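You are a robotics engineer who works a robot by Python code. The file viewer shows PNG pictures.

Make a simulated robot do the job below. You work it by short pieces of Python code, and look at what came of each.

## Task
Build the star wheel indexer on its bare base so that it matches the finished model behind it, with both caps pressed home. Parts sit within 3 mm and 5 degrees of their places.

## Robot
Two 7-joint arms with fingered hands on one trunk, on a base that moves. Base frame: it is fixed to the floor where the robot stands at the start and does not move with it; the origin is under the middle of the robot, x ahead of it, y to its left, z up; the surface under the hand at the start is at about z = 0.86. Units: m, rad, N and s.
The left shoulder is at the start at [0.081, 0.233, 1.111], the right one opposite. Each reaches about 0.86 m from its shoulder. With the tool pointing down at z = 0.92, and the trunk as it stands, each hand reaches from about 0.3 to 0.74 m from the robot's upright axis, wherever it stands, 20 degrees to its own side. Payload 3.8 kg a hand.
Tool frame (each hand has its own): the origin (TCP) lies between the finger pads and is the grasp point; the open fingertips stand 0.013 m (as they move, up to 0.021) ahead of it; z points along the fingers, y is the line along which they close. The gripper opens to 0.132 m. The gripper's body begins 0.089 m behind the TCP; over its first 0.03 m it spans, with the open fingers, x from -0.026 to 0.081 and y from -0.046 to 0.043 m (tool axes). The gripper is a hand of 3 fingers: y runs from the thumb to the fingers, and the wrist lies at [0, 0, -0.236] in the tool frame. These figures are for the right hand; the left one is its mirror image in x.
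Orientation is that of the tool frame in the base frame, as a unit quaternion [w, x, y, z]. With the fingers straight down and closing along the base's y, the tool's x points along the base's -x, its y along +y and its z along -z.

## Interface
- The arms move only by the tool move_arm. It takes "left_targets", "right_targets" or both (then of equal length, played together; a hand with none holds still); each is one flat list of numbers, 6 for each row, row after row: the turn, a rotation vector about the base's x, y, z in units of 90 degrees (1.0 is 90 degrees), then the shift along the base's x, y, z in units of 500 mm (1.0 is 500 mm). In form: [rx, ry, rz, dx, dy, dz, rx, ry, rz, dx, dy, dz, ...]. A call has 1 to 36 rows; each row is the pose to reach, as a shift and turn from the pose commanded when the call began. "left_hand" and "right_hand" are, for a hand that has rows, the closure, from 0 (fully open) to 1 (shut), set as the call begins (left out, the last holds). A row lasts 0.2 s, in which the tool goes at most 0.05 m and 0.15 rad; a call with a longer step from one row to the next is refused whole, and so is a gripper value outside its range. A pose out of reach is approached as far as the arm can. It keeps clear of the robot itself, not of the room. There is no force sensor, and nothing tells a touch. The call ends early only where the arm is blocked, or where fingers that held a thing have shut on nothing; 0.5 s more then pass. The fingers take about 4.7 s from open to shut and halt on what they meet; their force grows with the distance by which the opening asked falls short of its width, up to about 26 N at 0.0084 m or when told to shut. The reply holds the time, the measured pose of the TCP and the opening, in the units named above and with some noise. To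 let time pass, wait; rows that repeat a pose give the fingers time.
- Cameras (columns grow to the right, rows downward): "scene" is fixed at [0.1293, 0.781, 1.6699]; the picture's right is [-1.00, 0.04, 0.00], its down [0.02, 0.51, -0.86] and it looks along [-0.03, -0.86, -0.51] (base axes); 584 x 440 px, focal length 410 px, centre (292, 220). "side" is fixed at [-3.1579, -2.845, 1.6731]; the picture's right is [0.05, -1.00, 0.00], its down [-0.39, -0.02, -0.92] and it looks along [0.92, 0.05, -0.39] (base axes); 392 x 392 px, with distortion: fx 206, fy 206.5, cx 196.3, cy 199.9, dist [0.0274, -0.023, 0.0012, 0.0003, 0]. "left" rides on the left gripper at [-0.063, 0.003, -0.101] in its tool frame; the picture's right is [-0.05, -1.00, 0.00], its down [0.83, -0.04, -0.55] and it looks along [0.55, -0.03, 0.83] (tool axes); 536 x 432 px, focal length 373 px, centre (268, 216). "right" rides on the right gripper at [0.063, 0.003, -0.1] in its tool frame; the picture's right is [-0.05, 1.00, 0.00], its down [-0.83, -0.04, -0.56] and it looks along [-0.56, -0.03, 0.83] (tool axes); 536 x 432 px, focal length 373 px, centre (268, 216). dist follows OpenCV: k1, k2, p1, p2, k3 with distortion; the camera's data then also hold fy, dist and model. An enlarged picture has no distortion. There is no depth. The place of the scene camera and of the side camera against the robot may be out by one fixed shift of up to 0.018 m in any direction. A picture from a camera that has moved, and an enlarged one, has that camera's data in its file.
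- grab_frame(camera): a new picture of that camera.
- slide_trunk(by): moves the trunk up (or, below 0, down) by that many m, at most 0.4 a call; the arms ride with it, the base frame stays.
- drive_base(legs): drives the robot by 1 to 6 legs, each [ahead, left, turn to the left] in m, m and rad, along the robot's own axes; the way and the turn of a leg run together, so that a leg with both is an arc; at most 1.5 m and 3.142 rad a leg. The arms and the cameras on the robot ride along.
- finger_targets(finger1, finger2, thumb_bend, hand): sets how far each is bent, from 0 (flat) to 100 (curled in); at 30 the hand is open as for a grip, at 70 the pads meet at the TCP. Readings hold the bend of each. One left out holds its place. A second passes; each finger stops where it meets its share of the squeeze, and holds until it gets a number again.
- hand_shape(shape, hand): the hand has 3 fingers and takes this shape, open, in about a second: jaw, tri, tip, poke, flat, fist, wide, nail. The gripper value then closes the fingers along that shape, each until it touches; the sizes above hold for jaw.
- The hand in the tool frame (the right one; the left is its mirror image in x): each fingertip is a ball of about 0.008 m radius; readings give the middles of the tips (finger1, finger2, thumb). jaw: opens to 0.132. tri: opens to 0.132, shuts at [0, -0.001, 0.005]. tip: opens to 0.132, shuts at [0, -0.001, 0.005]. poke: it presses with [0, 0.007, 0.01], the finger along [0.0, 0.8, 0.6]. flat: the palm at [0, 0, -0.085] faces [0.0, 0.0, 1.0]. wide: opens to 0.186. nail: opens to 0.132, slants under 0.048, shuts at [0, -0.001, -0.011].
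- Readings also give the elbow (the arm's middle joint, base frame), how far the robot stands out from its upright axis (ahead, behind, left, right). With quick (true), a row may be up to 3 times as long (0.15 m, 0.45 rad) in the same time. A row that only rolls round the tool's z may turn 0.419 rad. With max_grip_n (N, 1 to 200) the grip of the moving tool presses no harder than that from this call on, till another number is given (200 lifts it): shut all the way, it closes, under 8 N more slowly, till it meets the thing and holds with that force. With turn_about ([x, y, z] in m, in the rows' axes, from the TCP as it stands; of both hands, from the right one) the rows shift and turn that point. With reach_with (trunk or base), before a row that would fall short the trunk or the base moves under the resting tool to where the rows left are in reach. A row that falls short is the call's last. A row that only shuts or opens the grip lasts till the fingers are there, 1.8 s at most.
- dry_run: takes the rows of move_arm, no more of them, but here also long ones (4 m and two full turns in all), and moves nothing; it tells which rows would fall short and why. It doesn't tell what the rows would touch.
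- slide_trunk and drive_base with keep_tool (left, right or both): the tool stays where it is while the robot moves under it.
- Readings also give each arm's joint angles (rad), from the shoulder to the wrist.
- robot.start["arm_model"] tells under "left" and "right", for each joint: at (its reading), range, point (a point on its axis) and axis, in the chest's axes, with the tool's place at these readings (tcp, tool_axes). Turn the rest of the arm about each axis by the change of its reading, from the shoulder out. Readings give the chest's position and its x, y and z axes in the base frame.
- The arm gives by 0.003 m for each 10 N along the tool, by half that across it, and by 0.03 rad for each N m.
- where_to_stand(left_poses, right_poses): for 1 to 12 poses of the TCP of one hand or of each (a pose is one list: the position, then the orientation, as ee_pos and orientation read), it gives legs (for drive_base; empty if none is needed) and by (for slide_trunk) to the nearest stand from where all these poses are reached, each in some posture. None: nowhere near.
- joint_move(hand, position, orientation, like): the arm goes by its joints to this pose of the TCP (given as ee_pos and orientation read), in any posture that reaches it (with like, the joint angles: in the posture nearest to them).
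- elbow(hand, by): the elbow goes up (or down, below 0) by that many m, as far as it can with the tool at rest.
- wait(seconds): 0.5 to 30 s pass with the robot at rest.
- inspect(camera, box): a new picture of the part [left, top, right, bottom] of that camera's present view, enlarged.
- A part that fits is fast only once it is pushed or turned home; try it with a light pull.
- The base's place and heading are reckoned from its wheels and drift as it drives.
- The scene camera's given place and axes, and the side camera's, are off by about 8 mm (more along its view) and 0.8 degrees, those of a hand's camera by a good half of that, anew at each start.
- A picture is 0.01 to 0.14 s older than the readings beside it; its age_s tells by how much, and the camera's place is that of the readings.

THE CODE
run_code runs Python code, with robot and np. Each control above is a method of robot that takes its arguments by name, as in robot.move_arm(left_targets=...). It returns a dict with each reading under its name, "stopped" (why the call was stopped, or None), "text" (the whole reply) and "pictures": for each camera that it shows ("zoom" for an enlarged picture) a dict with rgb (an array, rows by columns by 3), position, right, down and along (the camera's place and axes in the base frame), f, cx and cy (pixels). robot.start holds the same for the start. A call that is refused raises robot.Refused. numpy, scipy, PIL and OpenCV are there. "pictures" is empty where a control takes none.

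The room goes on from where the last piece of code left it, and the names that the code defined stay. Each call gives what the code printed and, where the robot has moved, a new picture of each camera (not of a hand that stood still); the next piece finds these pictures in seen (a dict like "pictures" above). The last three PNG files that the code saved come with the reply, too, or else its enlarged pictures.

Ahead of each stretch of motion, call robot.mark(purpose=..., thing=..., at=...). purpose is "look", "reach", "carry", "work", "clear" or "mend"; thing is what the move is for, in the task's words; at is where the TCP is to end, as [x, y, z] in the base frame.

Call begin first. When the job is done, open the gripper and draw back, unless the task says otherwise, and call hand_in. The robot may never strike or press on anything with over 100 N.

Request:
begin()

```text
The code runs in /workdir/runs/start0.
time_s: 0.0
left_ee_pos: [0.4396, -0.017, 1.1446]
left_orientation: [0.001, 0.0, 1.0, 0.001]
left_opening: 0.1319
left_shape: jaw
left_bend: [30.0, 30.0, 30.0]
left_fingertips: [[-0.0121, 0.0739, 0.0054], [0.0118, 0.074, 0.0044], [0.0002, -0.0748, 0.0036]]
left_joint angles: [2.372, 0.641, -1.038, 1.393, -1.192, 1.986, -0.148]
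left_elbow: [0.3697, 0.2459, 1.2503]
right_ee_pos: [0.3059, -0.3155, 1.1805]
right_orientation: [0.0, 0.0, 1.0, -0.001]
right_opening: 0.1319
right_shape: jaw
right_bend: [30.0, 30.0, 30.0]
right_fingertips: [[0.0128, 0.0745, 0.0049], [-0.0119, 0.0739, 0.0046], [-0.0008, -0.0749, 0.0048]]
right_joint angles: [0.742, 2.293, 0.372, 1.878, -0.656, 1.888, 2.279]
right_elbow: [0.0828, -0.4829, 1.3004]
trunk travel left (down, up): [-0.394, 0.088]
robot x, y, heading: [-0.0037, 0.0006, -0.003]
stands out: [0.526, 0.28, 0.314, 0.561]
chest position: [0.0357, 0.0, 1.0936]
chest axes: [[0.9092, 0.0, -0.4163], [0.0, 1.0, 0.0], [0.4163, 0.0, 0.9092]]
at 0 s; pictures: scene, right, left, side
```

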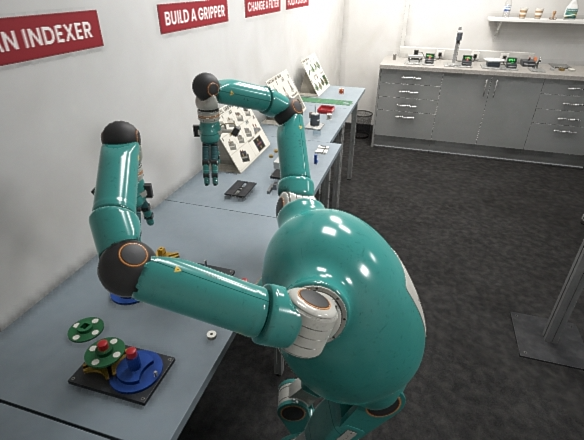

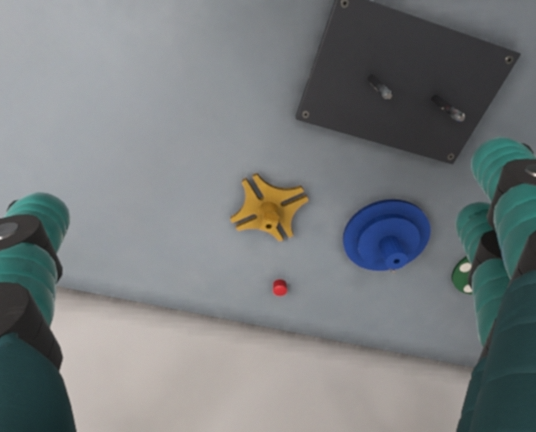

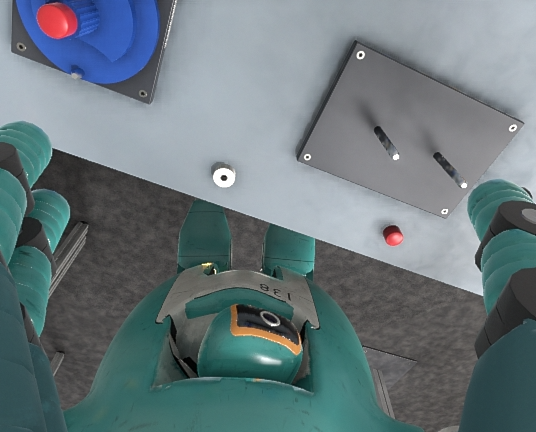

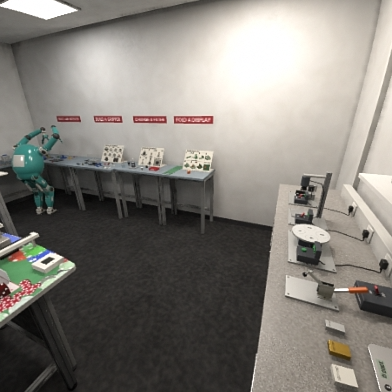

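```python
from PIL import Image
import cv2, json
print(robot.start.keys())
for k,p in robot.start['pictures'].items():
    print(k, {a:(b if a!='rgb' else b.shape) for a,b in p.items()})
print(robot.start['arm_model'])
r=robot.inspect(camera='scene', box=[50,290,200,410])
print(r['text'])
Z1=r['pictures']['zoom']
print({a:(b if a!='rgb' else b.shape) for a,b in Z1.items()})
r=robot.inspect(camera='left', box=[0,0,200,150]); Z2=r['pictures']['zoom']
r=robot.inspect(camera='right', box=[210,140,490,330]); Z3=r['pictures']['zoom']
```

```text
dict_keys(['stopped', 'text', 'time_s', 'left_ee_pos', 'left_orientation', 'left_opening', 'left_shape', 'left_bend', 'left_fingertips', 'left_joint angles', 'left_elbow', 'right_ee_pos', 'right_orientation', 'right_opening', 'right_shape', 'right_bend', 'right_fingertips', 'right_joint angles', 'right_elbow', 'trunk travel left (down, up)', 'robot x, y, heading', 'stands out', 'chest position', 'chest axes', 'pictures', 'arm_model'])
scene {'position': array([0.1293, 0.781 , 1.6699]), 'right': array([-0.9993,  0.0367,  0.    ]), 'down': array([ 0.0186,  0.5075, -0.8615]), 'along': array([-0.0316, -0.8609, -0.5078]), 'f': 410.1, 'cx': 292.0, 'cy': 220.0, 'age_s': 0.028, 'rgb': (440, 584, 3)}
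right {'position': array([ 0.2427, -0.3128,  1.2805]), 'right': array([ 5.270e-02,  9.986e-01, -3.000e-04]), 'down': array([ 0.8308, -0.0436,  0.5548]), 'along': array([ 0.5541, -0.0294, -0.8319]), 'f': 372.7, 'cx': 268.0, 'cy': 216.0, 'age_s': 0.024, 'rgb': (432, 536, 3)}
left {'position': array([ 0.5012, -0.0143,  1.2459]), 'right': array([ 5.250e-02, -9.986e-01, -7.000e-04]), 'down': array([-0.8306, -0.044 ,  0.5552]), 'along': array([-0.5544, -0.0286, -0.8317]), 'f': 372.7, 'cx': 268.0, 'cy': 216.0, 'age_s': 0.021, 'rgb': (432, 536, 3)}
side {'position': array([-3.1579, -2.845 ,  1.6731]), 'right': array([ 0.0492, -0.9988,  0.    ]), 'down': array([-0.394 , -0.0194, -0.9189]), 'along': array([ 0.9178,  0.0452, -0.3944]), 'f': 206.0, 'cx': 196.3, 'cy': 199.9, 'fy': 206.5, 'dist': array([ 0.0274, -0.023 ,  0.0012,  0.0003,  0.    ]), 'model': 'radial', 'age_s': 0.014, 'rgb': (392, 392, 3)}
{'left': {'at': [2.37243, 0.64141, -1.03812, 1.39225, -1.19171, 1.98618, -0.14783], 'range': [[-1.15192, 2.96706], [-0.40143, 2.56563], [-2.56563, 2.56563], [0.03491, 2.51327], [-2.86234, 2.86234], [-2.00713, 2.00713], [-3.00197, 3.00197]], 'point': [[0.02, 0.1739, 0.0], [0.0342, 0.2325, 0.0335], [0.0976, 0.2441, 0.1056], [0.2406, 0.2433, 0.2826], [0.2563, 0.1656, 0.3431], [0.2471, -0.0176, 0.4287], [0.27, -0.0176, 0.3787]], 'axis': [[0.0, -0.9553, -0.2955], [-0.7184, -0.2056, 0.6645], [-0.6554, -0.1198, -0.7457], [0.7372, -0.3162, -0.5972], [0.0453, 0.9049, -0.4232], [0.8991, 0.1477, 0.412], [-0.4166, 0.0, 0.9091]], 'slides': [False, False, False, False, False, False, False], 'tcp': [0.3456, -0.0176, 0.2139], 'tool_axes': [[-0.9091, -0.0005, -0.4166], [-0.0005, 1.0, -0.0002], [0.4166, 0.0, -0.9091]]}, 'right': {'at': [0.74124, 2.29406, 0.37176, 1.87728, -0.65572, 1.88862, 2.27923],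 'range': [[-1.15192, 2.96706], [-0.40143, 2.56563], [-2.56563, 2.56563], [0.03491, 2.51327], [-2.86234, 2.86234], [-2.00713, 2.00713], [-3.00197, 3.00197]], 'point': [[0.02, -0.1739, 0.0], [0.0338, -0.2413, 0.0051], [0.007, -0.3169, 0.0592], [-0.0419, -0.4815, 0.2087], [0.0045, -0.4411, 0.2872], [0.1108, -0.3161, 0.4055], [0.1338, -0.3161, 0.3555]], 'axis': [[0.0, -0.9553, 0.2955], [-0.7376, -0.1995, -0.6451], [-0.2773, -0.7816, 0.5588], [-0.8416, 0.4782, 0.2512], [0.5256, 0.6178, 0.5849], [-0.5911, 0.7596, -0.2712], [0.417, 0.0, -0.9089]], 'slides': [False, False, False, False, False, False, False], 'tcp': [0.2094, -0.3161, 0.1907], 'tool_axes': [[-0.9089, 0.0004, -0.417], [0.0004, 1.0, 0.0001], [0.417, 0.0, -0.9089]]}}
3.67 times; it has an f, cx and cy of its own
{'position': array([0.1293, 0.781 , 1.6699]), 'right': array([-0.9993,  0.0367,  0.    ]), 'down': array([ 0.0186,  0.5075, -0.8615]), 'along': array([-0.0316, -0.8609, -0.5078]), 'f': 1503.6, 'cx': 904.3, 'cy': -256.7, 'age_s': 0.028, 'rgb': (440, 584, 3)}
at 0 s; pictures: 002_zoom.png, 003_zoom.png, 004_zoom.png
```

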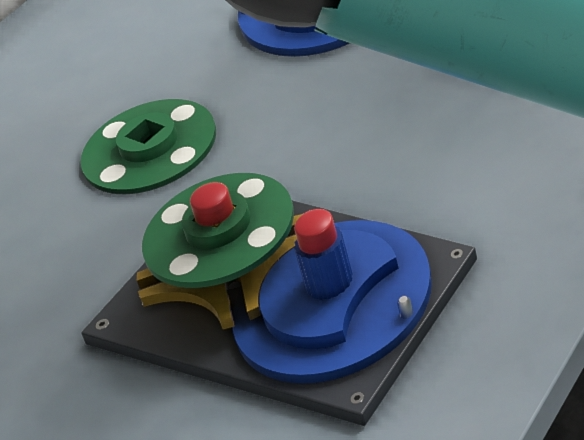

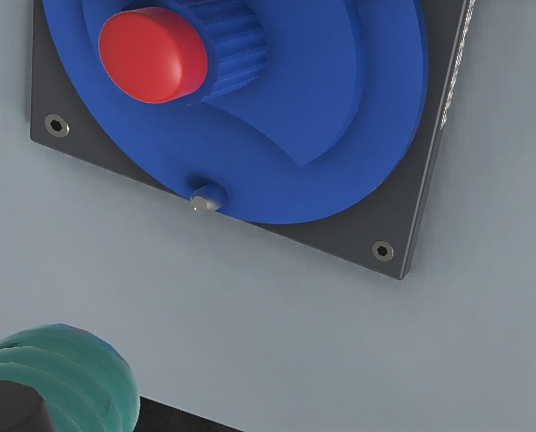

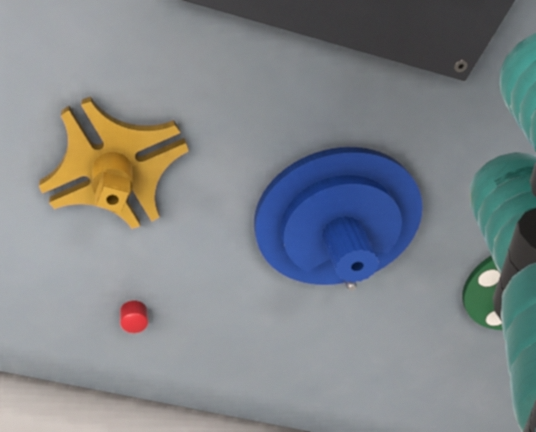

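```python
def zoom(cam,box,name=None):
    r=robot.inspect(camera=cam, box=list(box)); z=r['pictures']['zoom']
    if name: Image.fromarray(z['rgb']).save(name)
    return z
S0=robot.start['pictures']
ZS1=zoom('scene',[70,325,140,385],'a.png')
ZS2=zoom('scene',[105,335,180,405],'b.png')
ZS3=zoom('scene',[130,230,260,345],'c.png')
```

```text
at 0 s; pictures: a.png, b.png, c.png
```

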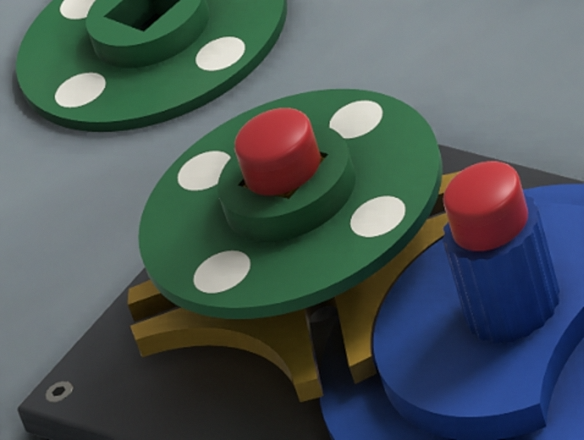

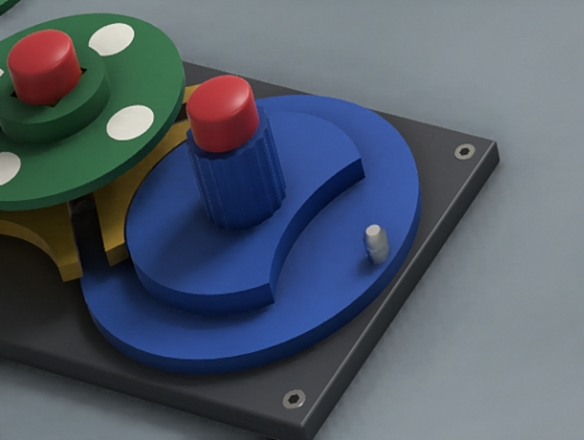

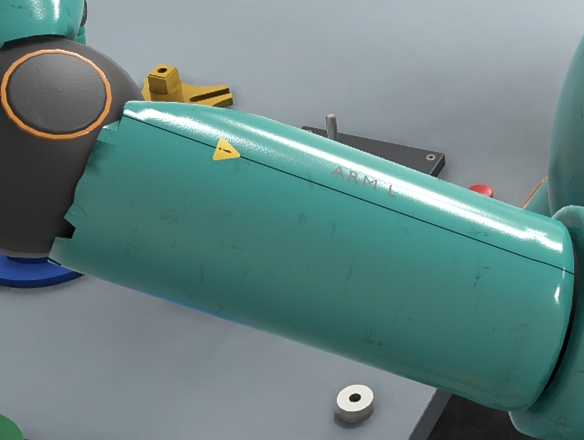

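```python
ZL1=zoom('left',[290,30,530,230],'a.png')
ZL2=zoom('left',[180,140,270,212],'b.png')
ZR1=zoom('right',[285,0,525,190],'c.png')
def ray(c,u,v):
    d=c['along']+c['right']*(u-c['cx'])/c['f']+c['down']*(v-c['cy'])/c['f']
    return np.array(c['position']),d/np.linalg.norm(d)
def onz(c,u,v,z):
    o,d=ray(c,u,v); return o+d*(z-o[2])/d[2]
def proj(c,P):
    P=np.asarray(P)-c['position']; z=P@c['along']
    return np.stack([c['cx']+c['f']*(P@c['right'])/z, c['cy']+c['f']*(P@c['down'])/z],-1)
def tri(obs):
    A=np.zeros((3,3));b=np.zeros(3)
    for c,u,v in obs:
        o,d=ray(c,u,v);M=np.eye(3)-np.outer(d,d);A+=M;b+=M@o
    P=np.linalg.solve(A,b)
    return P,[np.round(proj(c,P)-[u,v],1) for c,u,v in obs]
np.set_printoptions(precision=4,suppress=True,linewidth=160)
```

```text
at 0 s; pictures: a.png, b.png, c.png
```

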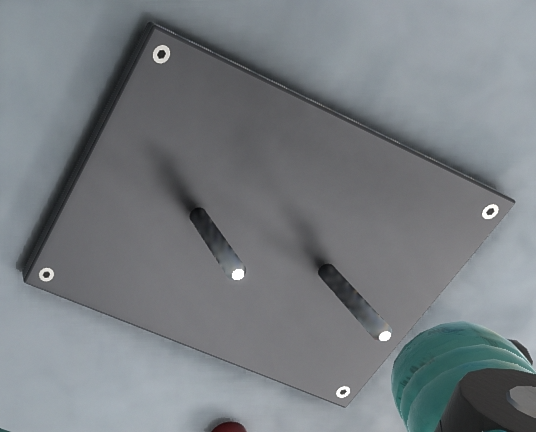

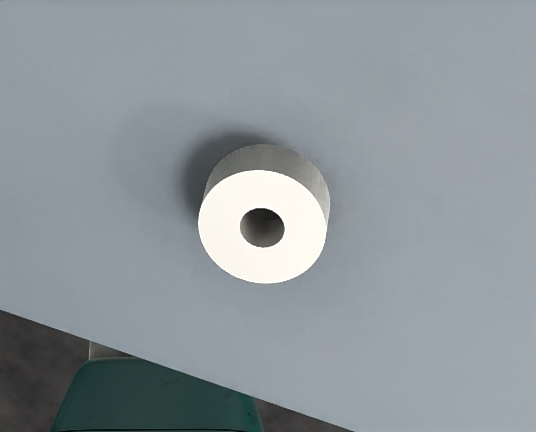

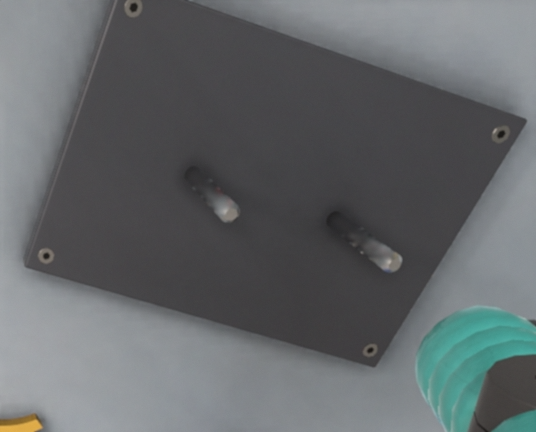

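```python
pts={'s++':((161,54),(370,350)),'s+-':((490,211),(46,256)),'s--':((343,392),(133,7)),'s-+':((46,274),(500,133)),
'Atop':((238,274),(395,263)),'Abase':((197,214),(335,220)),'Btop':((385,336),(230,214)),'Bbase':((325,270),(192,174))}
T={}
for k,(a,b) in pts.items():
    T[k],e=tri([(ZL1,*a),(ZR1,*b)]);print(k,T[k],e)
print(np.linalg.norm(T['s++']-T['s+-']),np.linalg.norm(T['s-+']-T['s--']),np.linalg.norm(T['s++']-T['s-+']),np.linalg.norm(T['s+-']-T['s--']),np.linalg.norm(T['Atop']-T['Btop']))
for z in (0.86,0.872):
  print(z)
  print('model screws', [onz(Z1,*p,z) for p in [(102,324),(357,398),(456,254)]])
  print('model screws L', [onz(Z2,*p,z) for p in [(57,125),(382,251)]])
  print('spacer',onz(ZL2,262,227,z), onz(ZS3,355,399,z))
  print('cap1',onz(S0['left'],394,238,z),'cap2',onz(Z3,134,320,z))
  print('star',onz(Z3,113,162,z),'driver',onz(Z3,339,217,z),'dial',onz(Z1,148,143,z))
print(tri([(ZL2,262,227),(ZS3,355,399)]))
print(tri([(Z2,57,125),(Z1,357,398)]),tri([(Z2,382,251),(Z1,456,254)]))
```

```text
s++ [ 0.4392 -0.105   0.8735] [array([ 3.7, -3.5]), array([ 3.1, -2.6])]
s+- [ 0.3784 -0.2766  0.8739] [array([ 6.1, -3.6]), array([ 3.6, -4.6])]
s-- [ 0.2725 -0.2395  0.8727] [array([ 5. , -3.6]), array([ 5.4, -6.4])]
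s-+ [ 0.3332 -0.0673  0.8713] [array([ 3.2, -3.2]), array([ 5. , -3.5])]
Atop [ 0.3678 -0.1368  0.9396] [array([ 3.4, -2.8]), array([ 3.6, -2.9])]
Abase [ 0.3689 -0.1364  0.8728] [array([ 3.9, -3.4]), array([ 4. , -3.5])]
Btop [ 0.343  -0.208   0.9399] [array([ 5.3, -3.6]), array([ 4.7, -4.8])]
Bbase [ 0.3433 -0.2076  0.872 ] [array([ 4.9, -3.6]), array([ 4.4, -4.6])]
0.1820874184830259 0.18255895560748023 0.11255011772994315 0.11222533708335153 0.07537804209809724
0.86
model screws [array([0.6196, 0.1215, 0.86  ]), array([0.4414, 0.1817, 0.86  ]), array([0.4052, 0.0732, 0.86  ])]
model screws L [array([0.4258, 0.2181, 0.86  ]), array([0.3872, 0.1083, 0.86  ])]
spacer [0.2946 0.0264 0.86  ] [ 0.3132 -0.0059  0.86  ]
cap1 [ 0.2184 -0.1924  0.86  ] cap2 [ 0.6612 -0.3162  0.86  ]
star [ 0.5081 -0.3255  0.86  ] driver [ 0.5645 -0.1623  0.86  ] dial [ 0.6525 -0.0373  0.86  ]
0.872
model screws [array([0.6123, 0.1312, 0.872 ]), array([0.4368, 0.1906, 0.872 ]), array([0.4011, 0.0837, 0.872 ])]
model screws L [array([0.4282, 0.2108, 0.872 ]), array([0.3908, 0.1045, 0.872 ])]
spacer [0.3011 0.0252 0.872 ] [0.3105 0.0058 0.872 ]
cap1 [ 0.2272 -0.1868  0.872 ] cap2 [ 0.6492 -0.3161  0.872 ]
star [ 0.5006 -0.3251  0.872 ] driver [ 0.5553 -0.1666  0.872 ] dial [ 0.6447 -0.0252  0.872 ]
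(array([0.308 , 0.0227, 0.8879]), [array([4.8, 7.8]), array([-2. ,  1.7])])
(array([0.431 , 0.2018, 0.887 ]), [array([0.1, 0.1]), array([-0.1,  0. ])]) (array([0.3955, 0.0989, 0.8891]), [array([0.5, 0.8]), array([-0.5,  0.2])])
at 0 s; pictures: none, as the robot has not moved
```

```python
import time, os, pickle
from scipy.spatial.transform import Rotation as Rot
t=time.time()
r=robot.inspect(camera='left',box=[134,108,268,216]); z=r['pictures']['zoom']
print(time.time()-t, r.keys(), r['text'], {a:(b if a!='rgb' else b.shape) for a,b in z.items()})
r=robot.inspect(camera='left',box=[0,0,134,108]); z=r['pictures']['zoom']
print({a:(b if a!='rgb' else b.shape) for a,b in z.items()})
r=robot.grab_frame(camera='left'); print(r['text'], r.keys()); z=r['pictures']['left']
print({a:(b if a!='rgb' else b.shape) for a,b in z.items()})
print(os.getcwd(), os.listdir('.'))
```

```text
0.6447064876556396 dict_keys(['stopped', 'text', '4.00 times; it has an f, cx and cy of its own', 'pictures']) 4.00 times; it has an f, cx and cy of its own {'position': array([ 0.5012, -0.0143,  1.2459]), 'right': array([ 0.0525, -0.9986, -0.0007]), 'down': array([-0.8306, -0.044 ,  0.5552]), 'along': array([-0.5544, -0.0286, -0.8317]), 'f': 1490.8, 'cx': 536.0, 'cy': 432.0, 'age_s': 0.021, 'rgb': (432, 536, 3)}
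{'position': array([ 0.5012, -0.0143,  1.2459]), 'right': array([ 0.0525, -0.9986, -0.0007]), 'down': array([-0.8306, -0.044 ,  0.5552]), 'along': array([-0.5544, -0.0286, -0.8317]), 'f': 1490.8, 'cx': 1072.0, 'cy': 864.0, 'age_s': 0.021, 'rgb': (432, 536, 3)}
taken dict_keys(['stopped', 'text', 'taken', 'pictures'])
{'position': array([ 0.5012, -0.0143,  1.2459]), 'right': array([ 0.0525, -0.9986, -0.0007]), 'down': array([-0.8306, -0.044 ,  0.5552]), 'along': array([-0.5544, -0.0286, -0.8317]), 'f': 372.7, 'cx': 268.0, 'cy': 216.0, 'age_s': 0.021, 'rgb': (432, 536, 3)}
/workdir/runs/start0 ['now.json', '.link', '.new', 'a.png', '.mark', 'c.png', '.shown', 'printed.txt', 'pics', 'b.png']
at 0 s; pictures: 011_zoom.png, 012_zoom.png
```

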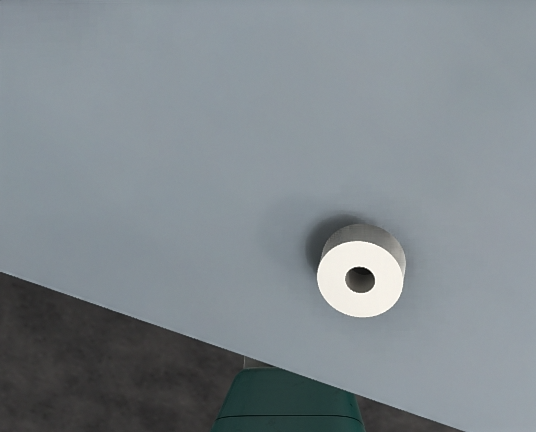

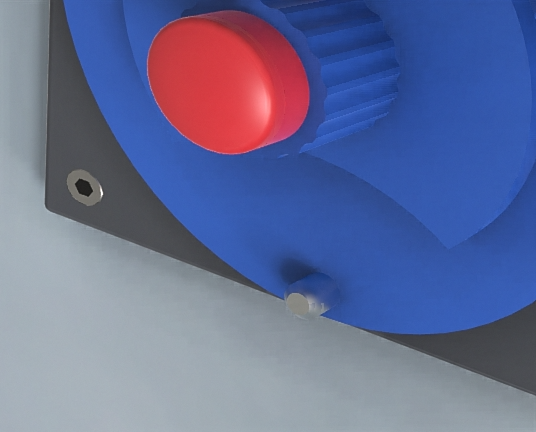

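```python
from PIL import ImageDraw
M={}
def mosaic(cam,name,rd,k=4,tiles=None):
    W,H=(584,440) if cam=='scene' else (536,432)
    w,h=W//k,H//k
    img=np.zeros((H*k,W*k,3),np.uint8); ps=[]
    for j in range(k):
        for i in range(k):
            if tiles is not None and (i,j) not in tiles: continue
            z=robot.inspect(camera=cam,box=[i*w,j*h,(i+1)*w,(j+1)*h])['pictures']['zoom']
            img[j*H:(j+1)*H,i*W:(i+1)*W]=z['rgb']; ps.append(z)
            cx=z['cx']+i*W; cy=z['cy']+j*H
    c={a:np.mean([p[a] for p in ps],0) for a in ('position','right','down','along')}
    c.update(f=z['f'],cx=cx,cy=cy,rgb=img,cam=cam)
    if cam!='scene':
        c['ee']=np.array(rd[cam+'_ee_pos']); c['q']=np.array(rd[cam+'_orientation']); c['tips']=np.array(rd[cam+'_fingertips'])
    M[name]=c; return c
def crop(c,box,name,scale=None,marks=(),lines=(),gain=1.0,gamma=1.0):
    x0,y0,x1,y1=[int(v) for v in box]
    if scale is None: scale=min(900/(x1-x0),800/(y1-y0))
    im=Image.fromarray(c['rgb']).crop((x0,y0,x1,y1))
    a=np.clip(255*(np.asarray(im)/255*gain)**gamma,0,255).astype(np.uint8)
    im=Image.fromarray(a).resize((int((x1-x0)*scale),int((y1-y0)*scale)),Image.BICUBIC)
    d=ImageDraw.Draw(im)
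    step=[s for s in (5,10,20,50,100,200,500) if s*scale>=50][0]
    for x in range(-(-x0//step)*step,x1,step):
        X=(x-x0)*scale; d.line([X,0,X,8],fill=(255,255,0)); d.text((X+2,8),str(x),fill=(255,255,0))
    for y in range(-(-y0//step)*step,y1,step):
        Y=(y-y0)*scale; d.line([0,Y,8,Y],fill=(255,255,0)); d.text((10,Y-5),str(y),fill=(255,255,0))
    for m in marks:
        X,Y=(m[0]-x0)*scale,(m[1]-y0)*scale
        d.line([X-4,Y,X+4,Y],fill=(255,0,255)); d.line([X,Y-4,X,Y+4],fill=(255,0,255))
    cols=[(255,0,255),(0,255,255),(255,128,0),(0,255,0)]
    for n,L in enumerate(lines):
        for p in L:
            X,Y=(p[0]-x0)*scale,(p[1]-y0)*scale
            d.point([X,Y],fill=cols[n%4]); d.point([X+1,Y],fill=cols[n%4])
    if name: im.save(name)
    return im
rd=robot.start
mosaic('left','L0',rd); mosaic('right','R0',rd); mosaic('scene','S0',rd,tiles=[(0,2),(1,2),(0,3),(1,3)])
crop(M['L0'],[1440,460,1940,820],'a.png')
crop(M['R0'],[1420,260,1920,540],'b.png',gamma=0.7)
crop(M['R0'],[1340,770,1760,1120],'c.png',gamma=0.7)
```

```text
at 0 s; pictures: a.png, b.png, c.png
```

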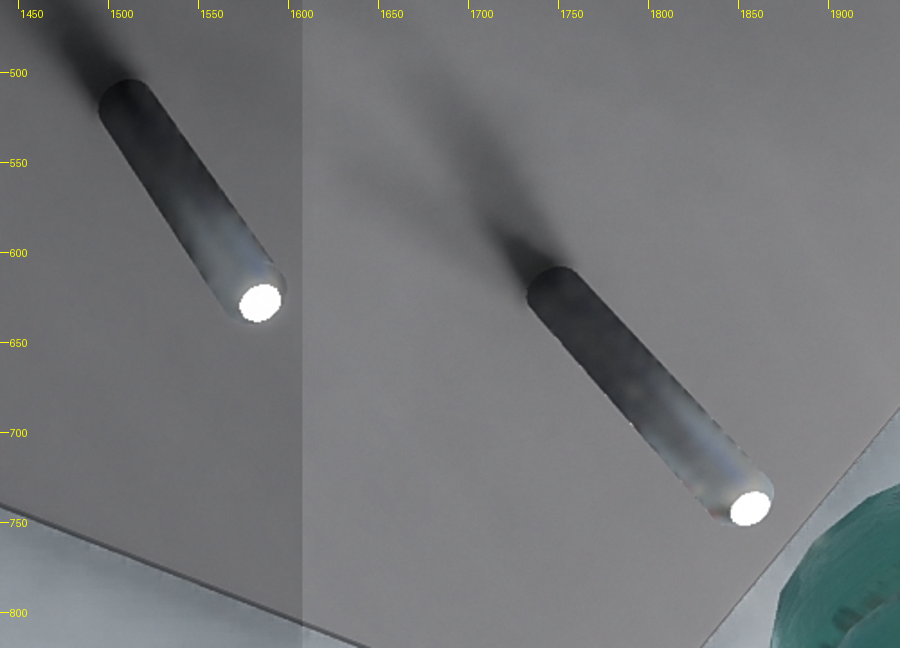

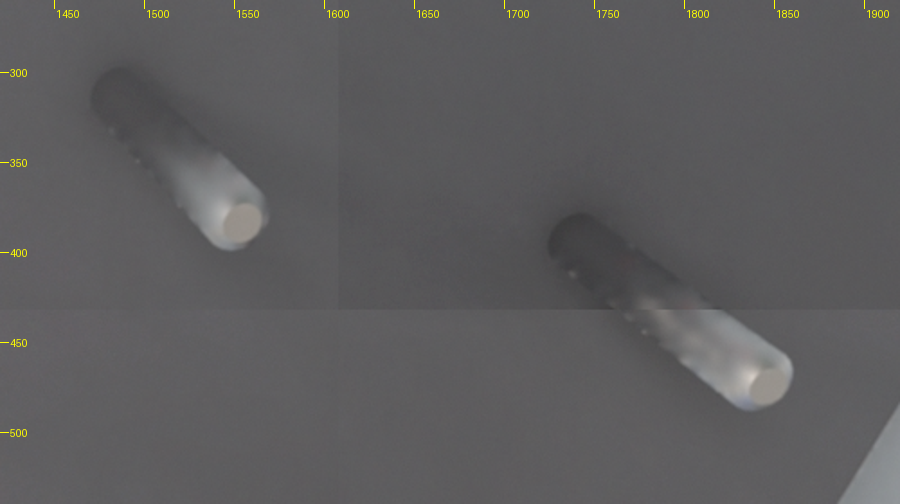

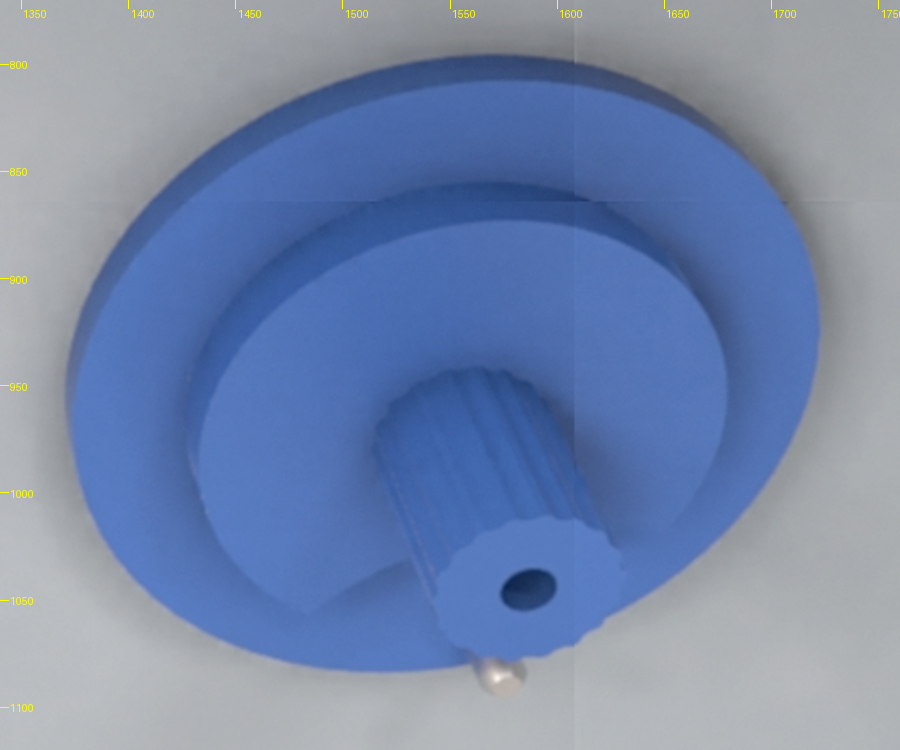

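```python
def sheet(items,name,half=30,scale=4,cols=4,gamma=1.0):
    n=len(items); rows=-(-n//cols); s=2*half*scale
    out=Image.new('RGB',(cols*s,rows*s))
    for i,(lab,c,u,v) in enumerate(items):
        x0,y0=int(round(u))-half,int(round(v))-half
        im=crop(c,[x0,y0,x0+2*half,y0+2*half],None,scale=scale,marks=[(u,v)],gamma=gamma)
        ImageDraw.Draw(im).text((30,s-14),f'{lab} {u:.1f},{v:.1f}',fill=(0,255,0))
        out.paste(im,((i%cols)*s,(i//cols)*s))
    out.save(name)
from scipy import ndimage as ndi
def blob(c,u,v,half=14,dark=True):
    # centroid of dark (or bright) blob nearest to (u,v); pixel centre convention +0.5
    x0,y0=int(round(u))-half,int(round(v))-half
    g=ndi.gaussian_filter(c['rgb'][y0:y0+2*half,x0:x0+2*half].astype(float).mean(2),0.7)
    if not dark: g=-g
    lo,hi=np.percentile(g,2),np.percentile(g,90)
    best=None
    for fr in (0.5,0.4,0.3):
        lab,n=ndi.label(g<lo+fr*(hi-lo))
        for i in range(1,n+1):
            m=lab==i
            if m[0].any() or m[-1].any() or m[:,0].any() or m[:,-1].any() or m.sum()<8: continue
            yy,xx=np.nonzero(m); p=np.array([xx.mean()+x0+.5,yy.mean()+y0+.5])
            if best is None or m.sum()>best[1]: best=(p,m.sum())
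        if best is not None: break
    return best[0] if best is not None else None
def conv(z,c,u,v):
    return ((u-z['cx'])/z['f']*c['f']+c['cx'],(v-z['cy'])/z['f']*c['f']+c['cy'])
OBS={}
it=[]
for k,(a,b) in pts.items():
    if 'base' in k: continue
    for nm,z,p in (('L0',ZL1,a),('R0',ZR1,b)):
        u,v=conv(z,M[nm],*p); q=blob(M[nm],u,max(v,20),half=20,dark=k[0]=='s')
        if q is None: q=(u,v);print('fail',k,nm)
        OBS[nm,k]=tuple(q); it.append((nm+k,M[nm],*q))
for k,nm,z,p in (('m++','S0',Z1,(102,324)),('m-+','S0',Z1,(357,398)),('m--','S0',Z1,(456,254)),('m-+','L0',Z2,(57,125)),('m--','L0',Z2,(382,251)),('s--','S0',ZS3,(431,157))):
    u,v=conv(z,M[nm],*p); q=blob(M[nm],u,v,half=20 if nm=='L0' else 9)
    if q is None: q=(u,v);print('fail',k,nm)
    OBS[nm,k]=tuple(q); it.append((nm+k,M[nm],*q))
sheet(it,'a.png',half=24,scale=4,cols=6)
```

```text
at 0 s; pictures: a.png
```

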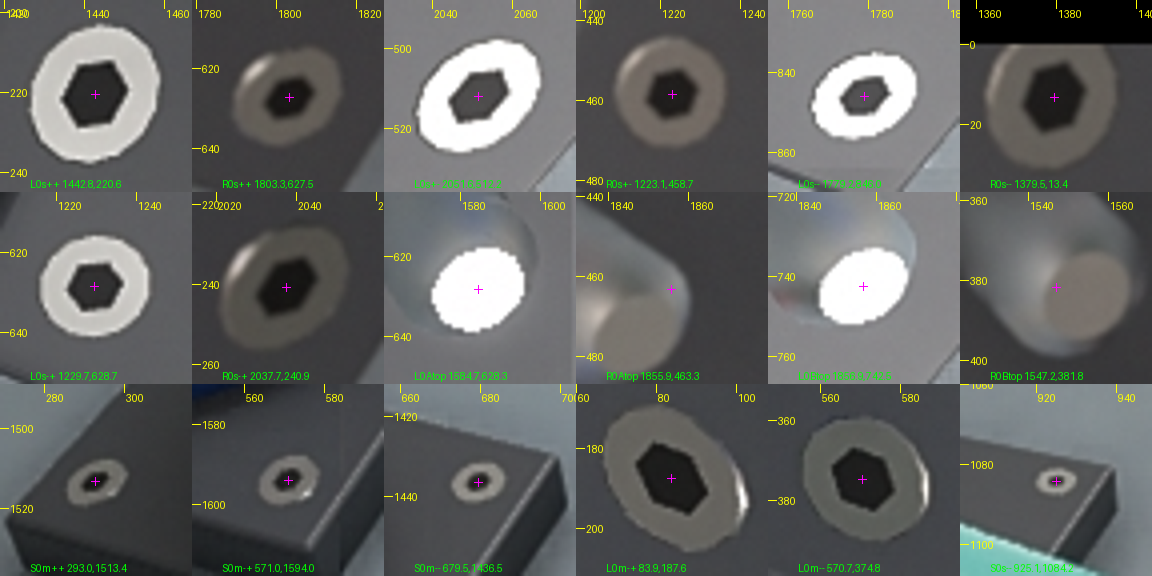

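```python
OBS['R0','Atop']=(1847.2,474.8); OBS['R0','Btop']=(1554.5,383.5)
def RQ(q): return Rot.from_quat([q[1],q[2],q[3],q[0]])
def QR(R): q=R.as_quat(); return [q[3],q[0],q[1],q[2]]
def sphere_outline(c,P,r,n=120):
    d=P-c['position'];D=np.linalg.norm(d);d/=D
    a=np.cross(d,[0.3,0.2,1]);a/=np.linalg.norm(a);b=np.cross(d,a)
    t=np.linspace(0,2*np.pi,n)[:,None]
    return proj(c,P-d*r*r/D+r*np.sqrt(1-r*r/D/D)*(np.cos(t)*a+np.sin(t)*b))
for nm,f in (('L0','a.png'),('R0','b.png')):
    c=M[nm]; R=RQ(c['q'])
    print(nm,R.inv().apply(c['position']-c['ee']),R.inv().apply([c['right'],c['down'],c['along']]))
    crop(c,[0,0,2144,1728],f,scale=0.6,lines=[sphere_outline(c,c['ee']+R.apply(t),0.008) for t in c['tips']])
crop(M['R0'],[880,660,1280,1220],'c.png',scale=1.6)
```

```text
L0 [-0.0618  0.0029 -0.1012] [[-0.0525 -0.9986 -0.0012]
 [ 0.8295 -0.0429 -0.5569]
 [ 0.5561 -0.0303  0.8305]]
R0 [ 0.0632  0.0025 -0.1   ] [[-0.0527  0.9986 -0.0017]
 [-0.8308 -0.0447 -0.5547]
 [-0.5541 -0.0277  0.832 ]]
at 0 s; pictures: a.png, b.png, c.png
```

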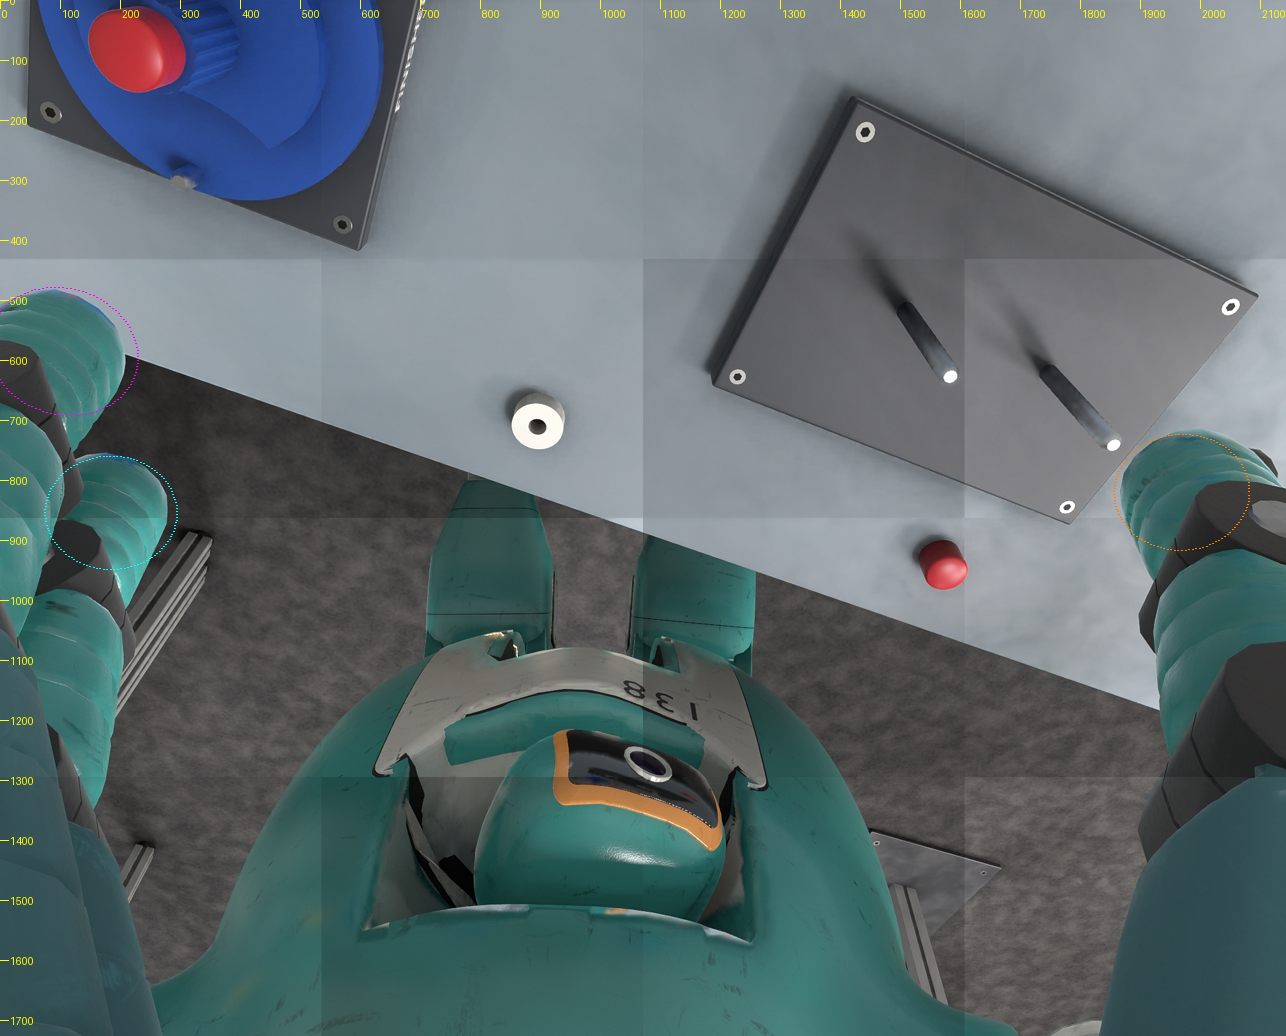

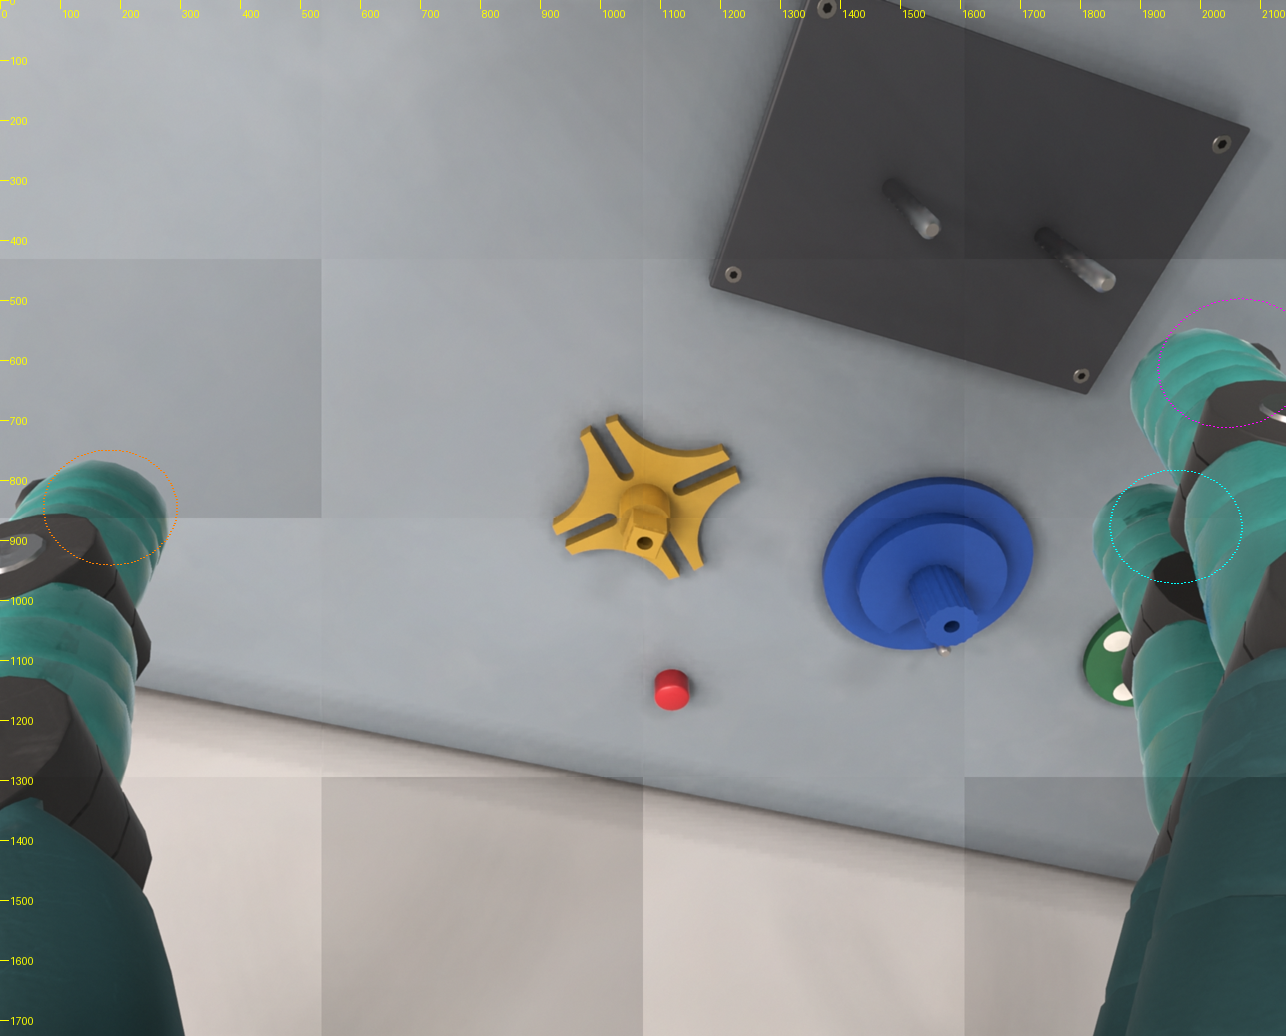

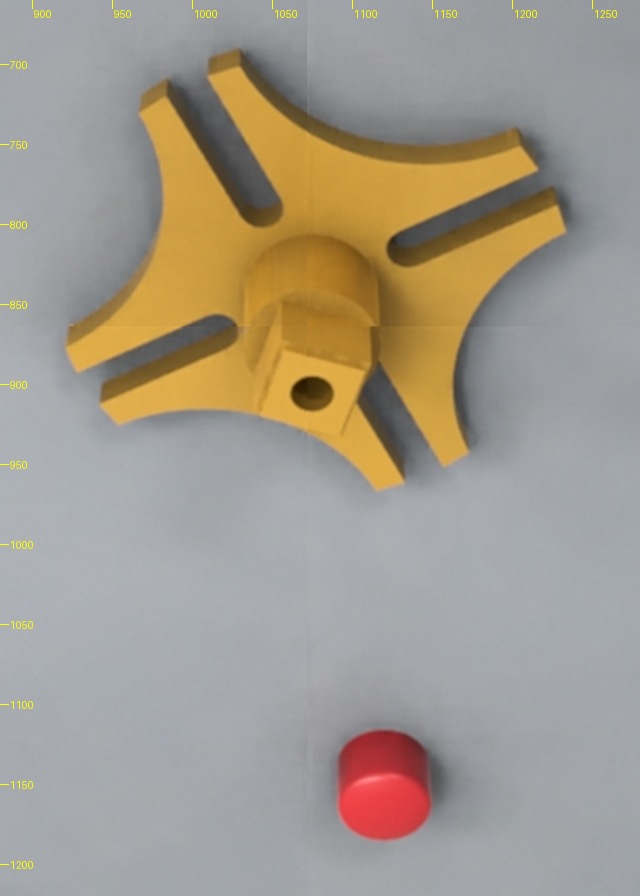

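```python
z=zoom('left',[130,0,219,72],'a.png')
crop(M['L0'],[1150,120,2144,900],'b.png',scale=1.2,gamma=0.7)
crop(M['S0'],[240,1240,740,1660],'c.png',scale=2.4,gamma=0.7)
```

```text
at 0 s; pictures: a.png, b.png, c.png
```

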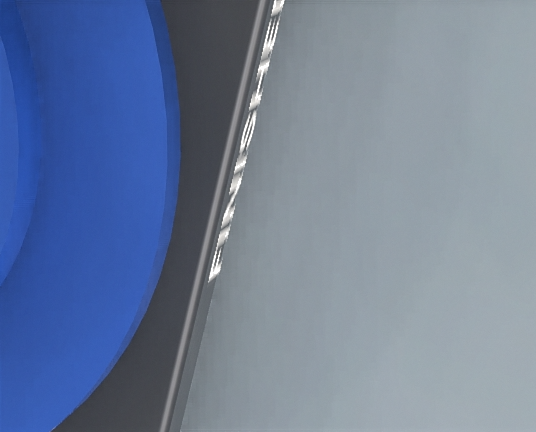

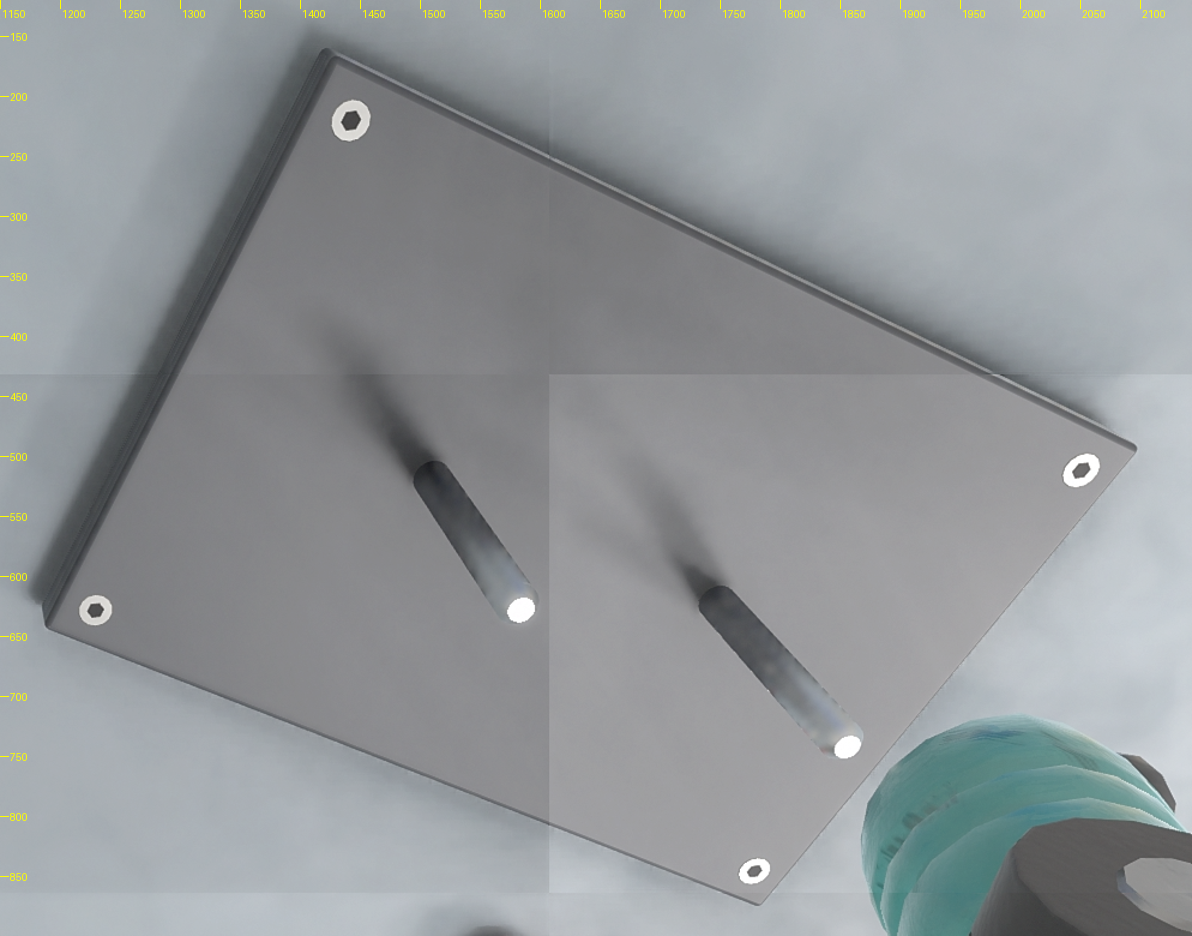

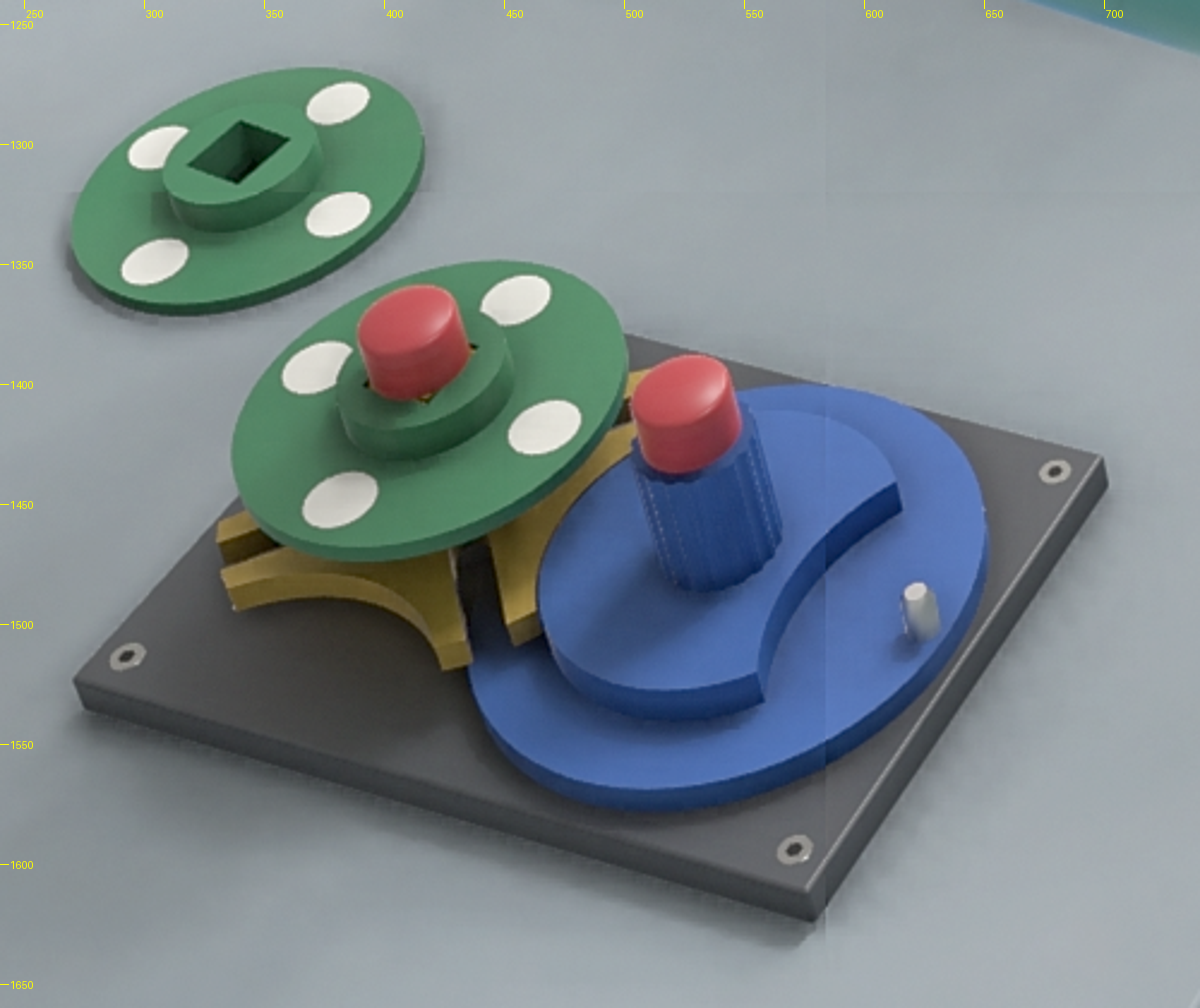

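```python
from scipy.optimize import least_squares
FREE={}   # free points: name -> initial
def camfix(c,e,n=None):
    # e: mount error in camera axes (3 shift, 3 rot); n: per view noise in world
    A=np.array([c['right'],c['down'],c['along']]).T
    U,_,Vt=np.linalg.svd(A);A=U@Vt
    p=c['position']+A@e[:3]; A=A@Rot.from_rotvec(e[3:]).as_matrix()
    if n is not None: p=p+n[:3]; A=Rot.from_rotvec(n[3:]).as_matrix()@A
    d=dict(c); d.update(position=p,right=A[:,0],down=A[:,1],along=A[:,2]); return d
def basepts(g):
    x,y,th,z,a,b,d,h,mx,my,mth=g
    u=np.array([np.cos(th),np.sin(th),0]);w=np.array([np.sin(th),-np.cos(th),0]);o=np.array([x,y,z])
    P={'s++':o+a*u+b*w,'s+-':o-a*u+b*w,'s--':o-a*u-b*w,'s-+':o+a*u-b*w,'Atop':o+d*u+[0,0,h],'Btop':o-d*u+[0,0,h]}
    u=np.array([np.cos(mth),np.sin(mth),0]);w=np.array([np.sin(mth),-np.cos(mth),0]);o=np.array([mx,my,z])
    P.update({'m-+':o+a*u+b*w,'m--':o+a*u-b*w,'m++':o-a*u+b*w,'m+-':o-a*u-b*w})
    return P
E={};N={};G=np.array([0.356,-0.172,np.radians(70.4),0.872,0.091,0.056,0.0377,0.067,0.50,0.125,np.radians(161)])
EXTRA=[]
def BA(verbose=True):
    global G,PTS
    views=sorted({v for v,k in OBS}); fr=sorted({k for v,k in OBS if k in FREE})
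    cams=['left','right','scene']
    def unpack(x):
        e={c:x[11+6*i:17+6*i] for i,c in enumerate(cams)}
        n={v:x[29+6*i:35+6*i] for i,v in enumerate(views)}
        P=basepts(x[:11]); o=29+6*len(views)
        for i,k in enumerate(fr): P[k]=x[o+3*i:o+3*i+3]
        return e,n,P
    def res(x):
        e,n,P=unpack(x); r=[]
        cs={v:camfix(M[v],e[M[v]['cam']],n[v]) for v in views}
        for (v,k),uv in OBS.items(): r+=list((proj(cs[v],P[k])-uv)/0.6)
        for c in cams: r+=list(e[c][:3]/(0.015 if c=='scene' else 0.004))+list(e[c][3:]/(0.012 if c=='scene' else 0.007))
        for v in views: r+=list(n[v][:3]/(1e-5 if M[v]['cam']=='scene' else 0.0003))+list(n[v][3:]/(1e-5 if M[v]['cam']=='scene' else 0.0008))
        for f in EXTRA: r+=list(f(e,P))
        return np.array(r)
    x0=np.concatenate([G,np.zeros(18+6*len(views))]+[FREE[k] for k in fr])
    s=least_squares(res,x0,x_scale=0.001)
    e,n,PTS=unpack(s.x);E.update(e);N.update(n);G=s.x[:11]
    sd=np.sqrt(np.diag(np.linalg.inv(s.jac.T@s.jac)))
    if verbose:
        print('cost',2*s.cost,'n',len(s.fun)-len(s.x)); print('G',G,'\nsd',sd[:11])
        for i,c in enumerate(cams): print(c,E[c],sd[11+6*i:17+6*i])
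        for i,(vk,uv) in enumerate(OBS.items()):
            if np.abs(s.fun[2*i:2*i+2]).max()>2: print(vk,s.fun[2*i:2*i+2]*0.6)
        print('A',PTS['Atop'],'B',PTS['Btop'])
def C(nm): return camfix(M[nm],E[M[nm]['cam']],N.get(nm))
FREE['sp']=np.array([0.3,0.025,0.872]); OBS['L0','sp']=conv(ZL2,M['L0'],262.5,227.5); OBS['S0','sp']=conv(ZS3,M['S0'],355.3,398.5)
FREE['star']=np.array([0.5,-0.325,0.9]); OBS['R0','star']=(1075,905.8); OBS['S0','star']=conv(ZS3,M['S0'],162.5,71)
for k in ('sp','star'):
    OBS['S0',k]=tuple(blob(M['S0'],*OBS['S0',k],half=9))
sheet([(v+k,M[v],*OBS[v,k]) for v,k in OBS if k in FREE],'a.png')
BA()
```

```text
cost 5.120229973882498 n 27
G [ 0.3549 -0.1735  1.2317  0.8754  0.0907  0.0558  0.0374  0.0665  0.4942  0.123   2.8124] 
sd [0.0028 0.0028 0.0043 0.005  0.0009 0.0006 0.0004 0.0008 0.0033 0.0039 0.0046]
left [ 0.0011  0.0002  0.001  -0.0009  0.0072 -0.0036] [0.0031 0.0032 0.0029 0.0018 0.0026 0.0036]
right [ 0.0005  0.0009 -0.0008  0.0081 -0.0008  0.0033] [0.0034 0.003  0.0029 0.0018 0.0029 0.0037]
scene [-0.0035  0.0101 -0.0042  0.0009  0.0097 -0.0025] [0.0059 0.0044 0.0105 0.0023 0.004  0.0034]
A [ 0.3674 -0.1382  0.9419] B [ 0.3425 -0.2088  0.9419]
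at 0 s; pictures: a.png
```

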